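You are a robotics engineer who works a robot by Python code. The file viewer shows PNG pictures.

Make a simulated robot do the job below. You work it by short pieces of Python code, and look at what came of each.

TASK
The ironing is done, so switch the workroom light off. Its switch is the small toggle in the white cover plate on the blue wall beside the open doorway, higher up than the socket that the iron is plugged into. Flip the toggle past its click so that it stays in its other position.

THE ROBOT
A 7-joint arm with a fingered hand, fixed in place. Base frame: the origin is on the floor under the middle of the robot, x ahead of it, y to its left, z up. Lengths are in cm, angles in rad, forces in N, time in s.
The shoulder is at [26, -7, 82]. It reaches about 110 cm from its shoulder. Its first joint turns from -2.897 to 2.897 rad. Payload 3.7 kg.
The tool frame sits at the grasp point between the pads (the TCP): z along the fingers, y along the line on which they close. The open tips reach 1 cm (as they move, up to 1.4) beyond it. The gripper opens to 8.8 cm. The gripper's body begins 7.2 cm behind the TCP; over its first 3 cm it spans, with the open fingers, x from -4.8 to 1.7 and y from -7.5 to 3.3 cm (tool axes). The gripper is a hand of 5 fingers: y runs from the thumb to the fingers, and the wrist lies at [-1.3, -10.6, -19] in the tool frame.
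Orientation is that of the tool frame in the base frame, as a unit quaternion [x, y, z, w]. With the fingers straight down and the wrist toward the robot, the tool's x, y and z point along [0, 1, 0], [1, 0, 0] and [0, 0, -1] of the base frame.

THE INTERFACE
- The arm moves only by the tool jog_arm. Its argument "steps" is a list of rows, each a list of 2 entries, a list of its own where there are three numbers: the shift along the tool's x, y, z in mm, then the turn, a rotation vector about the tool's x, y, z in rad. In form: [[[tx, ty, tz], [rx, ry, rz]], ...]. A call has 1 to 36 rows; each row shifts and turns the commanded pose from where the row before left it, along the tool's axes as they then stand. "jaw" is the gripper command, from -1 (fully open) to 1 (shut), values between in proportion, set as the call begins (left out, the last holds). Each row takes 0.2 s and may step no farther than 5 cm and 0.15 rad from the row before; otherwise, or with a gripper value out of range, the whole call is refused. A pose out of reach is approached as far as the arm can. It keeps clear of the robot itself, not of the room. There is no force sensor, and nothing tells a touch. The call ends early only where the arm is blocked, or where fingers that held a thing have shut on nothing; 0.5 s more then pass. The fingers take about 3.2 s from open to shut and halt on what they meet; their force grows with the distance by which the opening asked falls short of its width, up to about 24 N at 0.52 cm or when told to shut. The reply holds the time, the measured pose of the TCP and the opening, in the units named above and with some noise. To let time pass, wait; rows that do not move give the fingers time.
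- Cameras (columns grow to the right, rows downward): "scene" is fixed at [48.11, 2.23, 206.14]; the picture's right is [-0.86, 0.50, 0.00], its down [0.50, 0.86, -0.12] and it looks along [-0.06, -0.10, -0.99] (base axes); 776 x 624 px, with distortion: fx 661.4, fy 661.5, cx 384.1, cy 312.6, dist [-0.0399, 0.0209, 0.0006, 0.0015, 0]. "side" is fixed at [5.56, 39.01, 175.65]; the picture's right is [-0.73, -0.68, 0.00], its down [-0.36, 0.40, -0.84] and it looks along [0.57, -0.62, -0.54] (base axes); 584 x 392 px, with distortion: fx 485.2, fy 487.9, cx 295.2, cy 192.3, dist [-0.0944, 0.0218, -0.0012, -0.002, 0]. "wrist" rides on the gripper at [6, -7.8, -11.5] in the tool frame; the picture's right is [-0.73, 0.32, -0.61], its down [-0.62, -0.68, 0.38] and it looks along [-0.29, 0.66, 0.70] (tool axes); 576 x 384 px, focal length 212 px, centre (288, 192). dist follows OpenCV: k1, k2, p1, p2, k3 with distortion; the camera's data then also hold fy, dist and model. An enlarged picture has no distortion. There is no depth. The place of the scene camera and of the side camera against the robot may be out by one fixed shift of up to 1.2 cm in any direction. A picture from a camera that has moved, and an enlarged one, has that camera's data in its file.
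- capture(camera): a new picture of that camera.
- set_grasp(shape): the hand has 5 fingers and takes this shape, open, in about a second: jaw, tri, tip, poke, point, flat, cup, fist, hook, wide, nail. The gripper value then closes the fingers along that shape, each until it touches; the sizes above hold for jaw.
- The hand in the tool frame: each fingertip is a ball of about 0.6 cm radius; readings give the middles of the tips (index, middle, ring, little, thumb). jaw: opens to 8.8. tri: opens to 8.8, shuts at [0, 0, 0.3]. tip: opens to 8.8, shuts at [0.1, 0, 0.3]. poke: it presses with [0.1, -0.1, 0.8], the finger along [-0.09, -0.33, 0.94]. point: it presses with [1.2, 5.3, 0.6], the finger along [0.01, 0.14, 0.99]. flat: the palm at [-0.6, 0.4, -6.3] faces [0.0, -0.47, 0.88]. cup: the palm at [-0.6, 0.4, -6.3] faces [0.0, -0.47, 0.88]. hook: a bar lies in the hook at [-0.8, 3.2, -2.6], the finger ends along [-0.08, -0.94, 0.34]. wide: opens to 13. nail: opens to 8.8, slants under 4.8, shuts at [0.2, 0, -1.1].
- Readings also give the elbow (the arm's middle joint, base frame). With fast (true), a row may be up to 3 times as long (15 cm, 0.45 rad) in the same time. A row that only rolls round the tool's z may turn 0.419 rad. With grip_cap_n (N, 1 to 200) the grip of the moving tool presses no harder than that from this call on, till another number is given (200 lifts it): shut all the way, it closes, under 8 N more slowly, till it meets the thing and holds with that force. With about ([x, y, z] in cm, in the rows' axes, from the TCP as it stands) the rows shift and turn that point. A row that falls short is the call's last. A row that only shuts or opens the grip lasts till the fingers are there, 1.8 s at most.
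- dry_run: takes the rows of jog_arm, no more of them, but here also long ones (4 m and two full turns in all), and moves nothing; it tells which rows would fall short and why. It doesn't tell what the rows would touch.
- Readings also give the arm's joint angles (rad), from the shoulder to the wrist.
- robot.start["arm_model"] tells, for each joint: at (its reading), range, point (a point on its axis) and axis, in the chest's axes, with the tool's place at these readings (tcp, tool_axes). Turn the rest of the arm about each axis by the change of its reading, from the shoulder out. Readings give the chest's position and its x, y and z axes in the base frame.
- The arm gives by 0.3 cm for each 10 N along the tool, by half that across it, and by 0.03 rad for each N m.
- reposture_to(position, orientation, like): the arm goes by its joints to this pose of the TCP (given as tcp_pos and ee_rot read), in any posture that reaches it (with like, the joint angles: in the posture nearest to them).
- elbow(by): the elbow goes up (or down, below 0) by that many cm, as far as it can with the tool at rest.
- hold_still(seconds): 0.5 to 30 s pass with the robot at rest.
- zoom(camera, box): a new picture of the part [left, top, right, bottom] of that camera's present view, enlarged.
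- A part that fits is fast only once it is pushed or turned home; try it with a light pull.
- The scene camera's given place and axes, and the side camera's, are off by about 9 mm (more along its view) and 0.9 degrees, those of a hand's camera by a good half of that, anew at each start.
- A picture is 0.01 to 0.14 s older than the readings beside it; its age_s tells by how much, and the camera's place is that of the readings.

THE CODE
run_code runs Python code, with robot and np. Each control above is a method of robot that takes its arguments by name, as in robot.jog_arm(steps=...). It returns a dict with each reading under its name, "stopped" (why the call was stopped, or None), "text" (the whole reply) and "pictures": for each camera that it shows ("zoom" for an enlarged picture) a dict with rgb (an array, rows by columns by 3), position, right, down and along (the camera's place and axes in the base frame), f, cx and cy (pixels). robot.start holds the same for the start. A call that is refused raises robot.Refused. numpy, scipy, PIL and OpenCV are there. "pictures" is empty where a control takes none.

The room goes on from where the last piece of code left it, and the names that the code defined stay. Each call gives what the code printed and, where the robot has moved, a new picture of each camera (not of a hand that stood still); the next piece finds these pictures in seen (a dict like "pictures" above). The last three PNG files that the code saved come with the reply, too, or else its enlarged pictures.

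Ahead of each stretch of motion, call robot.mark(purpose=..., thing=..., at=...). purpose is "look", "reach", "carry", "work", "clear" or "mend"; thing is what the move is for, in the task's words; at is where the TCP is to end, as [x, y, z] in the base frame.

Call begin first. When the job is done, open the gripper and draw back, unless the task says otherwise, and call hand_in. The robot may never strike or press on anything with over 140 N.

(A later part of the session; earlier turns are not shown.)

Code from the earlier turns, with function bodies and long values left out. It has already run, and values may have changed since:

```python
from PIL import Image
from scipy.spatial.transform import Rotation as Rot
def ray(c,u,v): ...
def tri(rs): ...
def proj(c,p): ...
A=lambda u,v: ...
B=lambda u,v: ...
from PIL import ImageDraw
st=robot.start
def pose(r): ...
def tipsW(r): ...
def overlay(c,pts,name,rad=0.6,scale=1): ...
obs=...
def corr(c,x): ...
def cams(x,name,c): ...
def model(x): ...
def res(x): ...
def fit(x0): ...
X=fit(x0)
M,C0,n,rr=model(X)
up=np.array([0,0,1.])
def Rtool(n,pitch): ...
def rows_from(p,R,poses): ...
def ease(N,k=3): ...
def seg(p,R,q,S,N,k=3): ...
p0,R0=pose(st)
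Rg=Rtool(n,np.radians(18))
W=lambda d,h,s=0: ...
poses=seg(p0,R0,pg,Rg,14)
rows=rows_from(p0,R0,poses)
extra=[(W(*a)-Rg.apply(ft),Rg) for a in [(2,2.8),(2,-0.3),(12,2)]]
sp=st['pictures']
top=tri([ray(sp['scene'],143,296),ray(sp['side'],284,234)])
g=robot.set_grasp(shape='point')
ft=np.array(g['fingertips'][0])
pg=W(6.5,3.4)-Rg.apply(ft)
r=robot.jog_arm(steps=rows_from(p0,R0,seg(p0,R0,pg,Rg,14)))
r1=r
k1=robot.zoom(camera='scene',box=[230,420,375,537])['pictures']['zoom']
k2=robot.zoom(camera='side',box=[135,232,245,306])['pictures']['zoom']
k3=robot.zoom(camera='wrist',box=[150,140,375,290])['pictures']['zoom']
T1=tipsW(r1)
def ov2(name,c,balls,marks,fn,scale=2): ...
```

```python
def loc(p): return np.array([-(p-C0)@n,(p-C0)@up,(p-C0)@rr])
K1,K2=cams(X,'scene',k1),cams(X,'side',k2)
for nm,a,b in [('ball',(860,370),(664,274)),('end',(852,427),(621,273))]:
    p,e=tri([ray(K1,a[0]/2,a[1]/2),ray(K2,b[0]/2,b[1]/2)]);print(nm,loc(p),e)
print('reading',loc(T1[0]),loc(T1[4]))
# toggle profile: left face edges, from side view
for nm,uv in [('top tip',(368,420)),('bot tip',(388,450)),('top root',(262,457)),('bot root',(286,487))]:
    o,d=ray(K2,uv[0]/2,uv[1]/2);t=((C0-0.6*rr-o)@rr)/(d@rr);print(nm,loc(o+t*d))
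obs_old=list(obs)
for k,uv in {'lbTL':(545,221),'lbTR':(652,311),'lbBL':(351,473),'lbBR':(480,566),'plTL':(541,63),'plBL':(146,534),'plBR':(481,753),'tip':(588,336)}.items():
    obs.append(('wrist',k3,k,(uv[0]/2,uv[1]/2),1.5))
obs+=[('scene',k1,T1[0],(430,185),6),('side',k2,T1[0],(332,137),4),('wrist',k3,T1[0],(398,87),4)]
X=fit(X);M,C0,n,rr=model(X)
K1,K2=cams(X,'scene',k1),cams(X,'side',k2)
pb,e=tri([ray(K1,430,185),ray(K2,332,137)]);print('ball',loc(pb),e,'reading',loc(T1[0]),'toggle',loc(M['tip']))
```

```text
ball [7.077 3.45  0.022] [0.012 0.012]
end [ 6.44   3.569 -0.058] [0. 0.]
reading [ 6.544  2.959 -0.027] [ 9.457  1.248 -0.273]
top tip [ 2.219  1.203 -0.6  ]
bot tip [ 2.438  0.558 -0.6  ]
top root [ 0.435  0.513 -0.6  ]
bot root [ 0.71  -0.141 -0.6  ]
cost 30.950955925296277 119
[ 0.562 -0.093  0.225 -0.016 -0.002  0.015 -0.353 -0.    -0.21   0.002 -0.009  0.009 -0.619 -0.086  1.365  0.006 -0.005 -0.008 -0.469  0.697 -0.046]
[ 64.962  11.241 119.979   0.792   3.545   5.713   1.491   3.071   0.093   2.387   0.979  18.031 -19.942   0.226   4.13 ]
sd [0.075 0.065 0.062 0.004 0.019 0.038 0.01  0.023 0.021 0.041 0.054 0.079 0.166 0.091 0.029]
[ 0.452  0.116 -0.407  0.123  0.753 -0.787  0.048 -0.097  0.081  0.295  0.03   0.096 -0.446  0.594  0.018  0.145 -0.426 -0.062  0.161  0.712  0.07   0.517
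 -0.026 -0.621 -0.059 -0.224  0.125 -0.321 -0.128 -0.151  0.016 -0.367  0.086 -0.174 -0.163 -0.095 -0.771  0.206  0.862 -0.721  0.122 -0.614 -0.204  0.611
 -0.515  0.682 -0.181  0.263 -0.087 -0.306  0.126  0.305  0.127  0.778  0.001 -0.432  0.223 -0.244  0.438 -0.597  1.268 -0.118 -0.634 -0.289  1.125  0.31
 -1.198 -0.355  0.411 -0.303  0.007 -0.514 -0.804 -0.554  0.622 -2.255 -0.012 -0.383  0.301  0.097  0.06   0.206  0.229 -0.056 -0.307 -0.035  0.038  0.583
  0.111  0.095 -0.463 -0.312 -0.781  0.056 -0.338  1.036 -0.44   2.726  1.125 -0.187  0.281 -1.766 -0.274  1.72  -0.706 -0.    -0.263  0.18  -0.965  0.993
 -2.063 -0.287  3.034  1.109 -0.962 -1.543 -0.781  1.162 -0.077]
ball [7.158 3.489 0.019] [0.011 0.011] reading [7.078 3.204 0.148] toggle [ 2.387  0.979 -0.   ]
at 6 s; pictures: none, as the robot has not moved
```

```python
cur=np.array([7.12,3.4,0.05]);p1,_=pose(r1)
def tcp(d,h,s=0): return p1-n*(d-cur[0])+up*(h-cur[1])+rr*(s-cur[2])
inn=[(6.6,3.37),(5.5,3.3),(4.2,3.2),(3.0,3.1),(2.15,2.95),(1.8,2.65)]
robot.mark(purpose='reach',thing='light switch toggle',at=tcp(*inn[-1]).round(1).tolist())
r=robot.jog_arm(steps=rows_from(p1,Rg,[(tcp(*a),Rg) for a in inn]));print(r['stopped'],r['tcp_pos'],tcp(*inn[-1]),r['fingertips'][0],loc(tipsW(r)[0]))
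assert r['stopped'] is None and np.linalg.norm(np.array(r['tcp_pos'])-tcp(*inn[-1]))<0.4
dn=[(1.8,h) for h in (2.2,1.75,1.3,0.9,0.55,0.3)]
robot.mark(purpose='work',thing='light switch toggle',at=tcp(*dn[-1]).round(1).tolist())
r2=robot.jog_arm(steps=rows_from(tcp(*inn[-1]),Rg,[(tcp(*a),Rg) for a in dn]));print(r2['text'],tcp(*dn[-1]),loc(tipsW(r2)[0]))
def look():
    for cam,box,fn in [('scene',[230,440,375,557],'a.png'),('side',[125,235,235,309],'b.png'),('wrist',[190,110,415,260],'c.png')]:
        im=Image.fromarray(robot.zoom(camera=cam,box=box)['pictures']['zoom']['rgb']);im.resize((im.width*3//2,im.height*3//2),Image.BICUBIC).save(fn)
look()
```

```text
None [63.56, 7.99, 117.63] [ 63.503   7.91  117.54 ] [1.2, 5.16, 0.03] [1.669 2.547 0.085]
t: 9.4
tcp_pos: [63.43, 7.94, 115.43]
ee_rot: [0.309, 0.748, 0.543, 0.225]
width: 0.0
shape: point
fingertips: [[1.11, 5.26, 0.03], [-0.76, -0.62, -4.76], [-2.14, -0.76, -5.28], [-3.14, -0.82, -5.58], [1.44, 2.63, -2.21]]
joint angles: [-1.784, -1.159, -0.744, 2.468, 0.454, -0.586, -1.255]
elbow: [37.31, -46.95, 103.59]
joints allow a turn about the tool's z of: [6.283, -4.014]
chest position: [25.92, -0.06, 81.91]
chest axes: [[1.0, 0.0, -0.0009], [0.0, 1.0, 0.001], [0.0009, -0.001, 1.0]] [ 63.503   7.91  115.19 ] [1.764 0.443 0.123]
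at 9 s; pictures: scene, wrist, side, a.png, b.png, c.png
```

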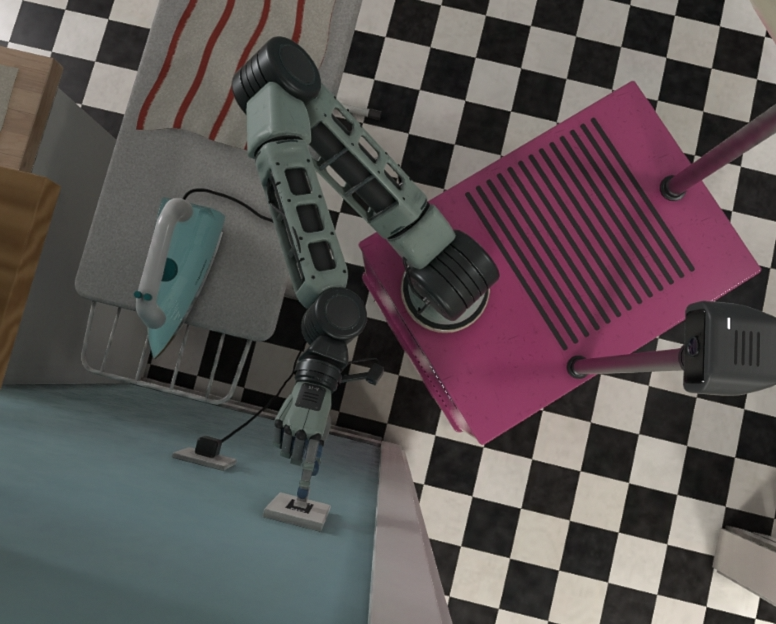

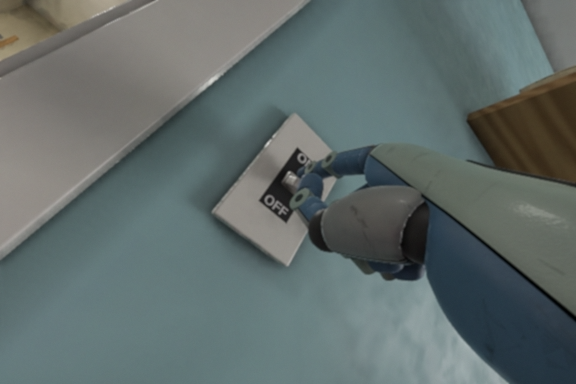

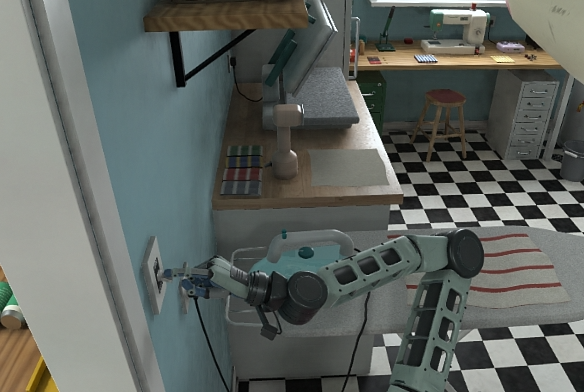

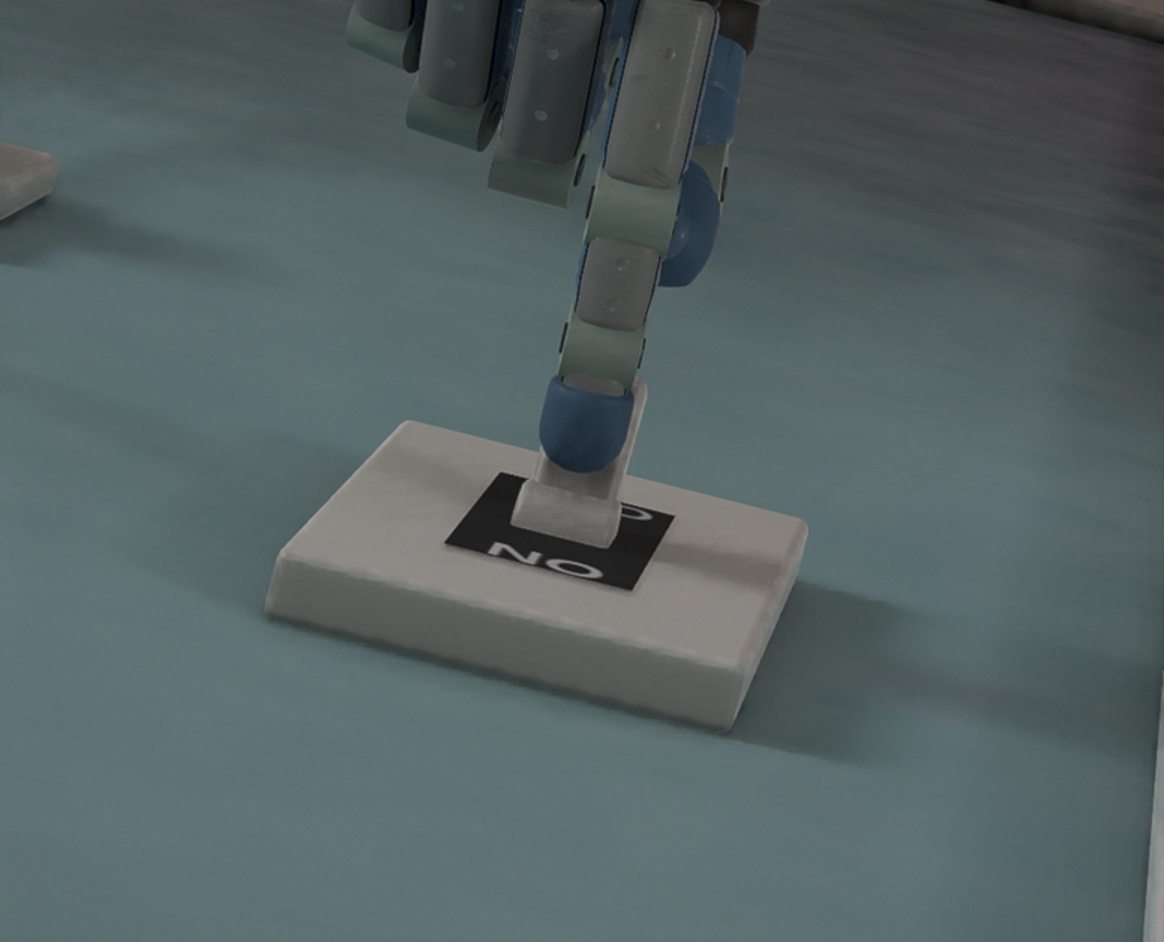

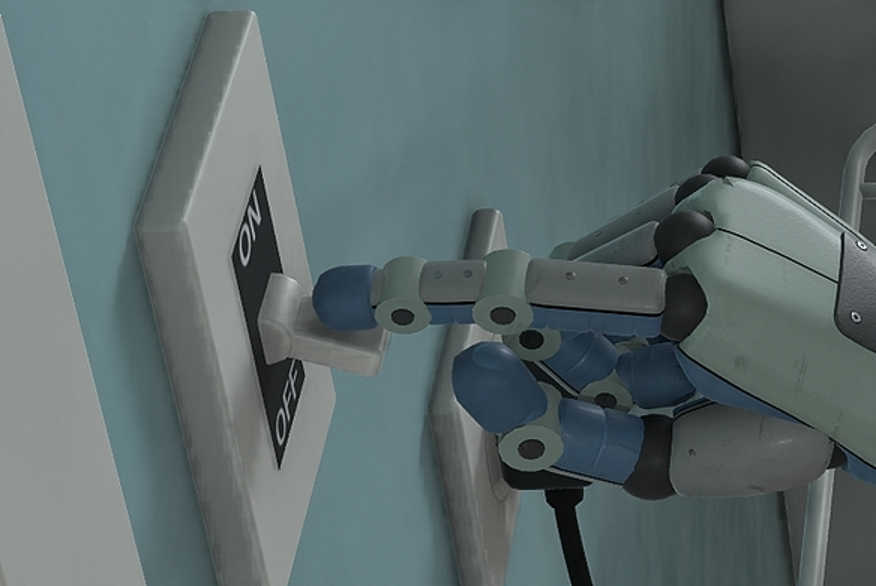

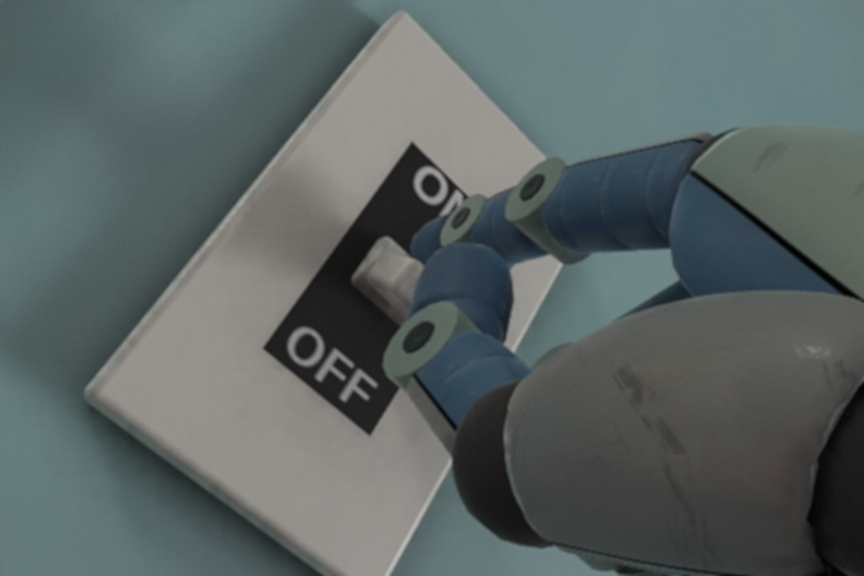

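```python
pa=tcp(*dn[-1]);pe=tcp(17,7)
rows=rows_from(pa,Rg,seg(pa,Rg,pe,Rg,7))
d=robot.dry_run(steps=rows);print(d['text'])
assert 'every row is in reach' in d['text']
robot.mark(purpose='clear',thing='light switch toggle',at=pe.round(1).tolist())
r3=robot.jog_arm(steps=rows,jaw=-1);print(r3['text'],loc(tipsW(r3)[0]))
off=C0-X[30]*n-X[31]*up
e1=robot.zoom(camera='scene',box=[160,420,350,572])['pictures']['zoom']
e2=robot.zoom(camera='side',box=[125,235,235,309])['pictures']['zoom']
ov2('scene',e1,[],{'on':M['tip'],'off':off},'a.png',1);ov2('side',e2,[],{'on':M['tip'],'off':off},'b.png')
```

```text
every row is in reach
fingertips at the last pose, as now bent (base frame): [[53.2, -0.8, 127.0], [50.1, -6.7, 122.9], [50.7, -7.9, 122.9], [51.1, -8.9, 123.0], [50.9, -2.6, 125.2]]
t: 11.9
tcp_pos: [53.09, -2.83, 121.92]
ee_rot: [0.309, 0.748, 0.543, 0.225]
width: 0.0
shape: point
fingertips: [[1.27, 5.23, 0.04], [-0.76, -0.62, -4.76], [-2.14, -0.76, -5.28], [-3.14, -0.82, -5.58], [1.44, 2.63, -2.21]]
joint angles: [-1.211, -1.208, -0.475, 2.407, 0.752, -0.096, -1.246]
elbow: [12.83, -47.18, 102.21]
joints allow a turn about the tool's z of: [6.283, -3.84]
chest position: [25.89, -0.07, 81.92]
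chest axes: [[1.0, -0.0001, -0.0007], [0.0001, 1.0, 0.0012], [0.0007, -0.0012, 1.0]] [16.691  6.901  0.176]
at 12 s; pictures: scene, wrist, side, a.png, b.png
```

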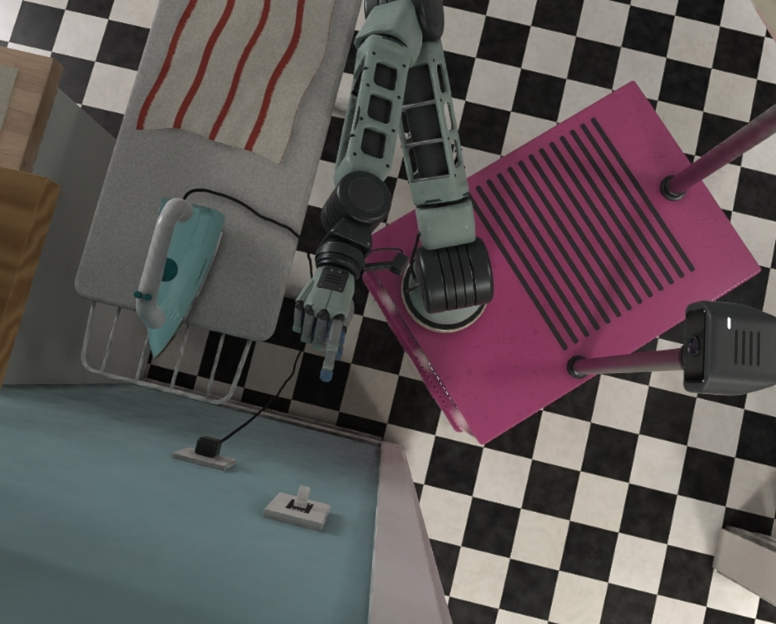

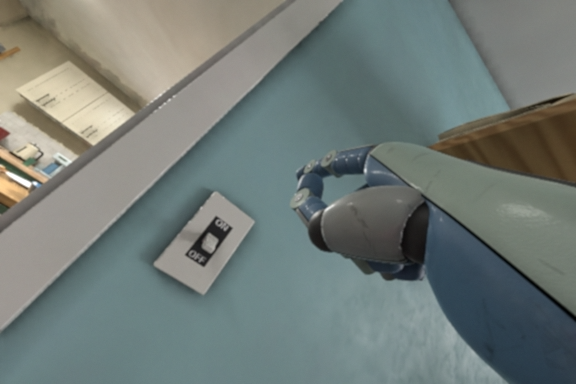

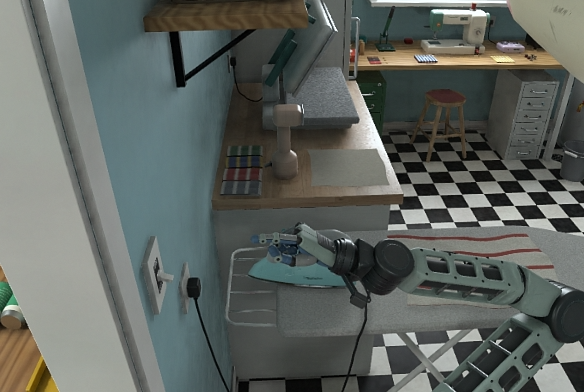

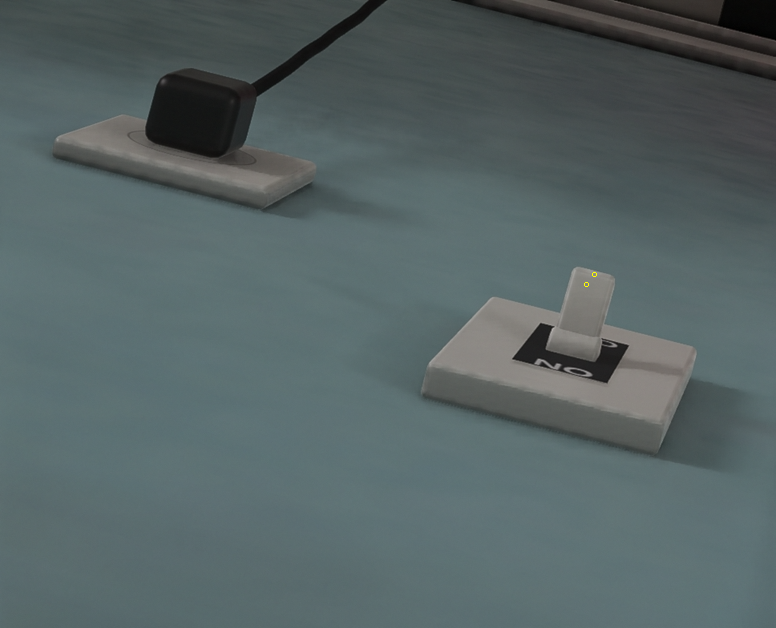

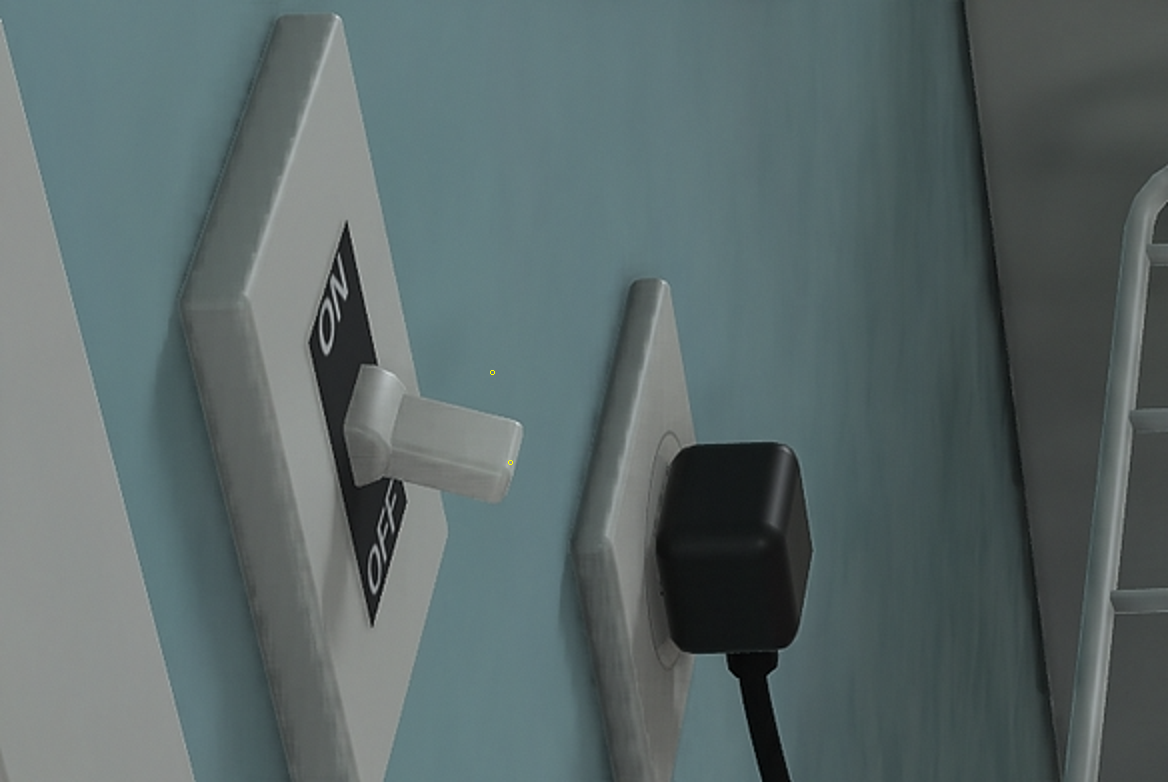

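Request:
hand_in()

```text
Handed in.
```

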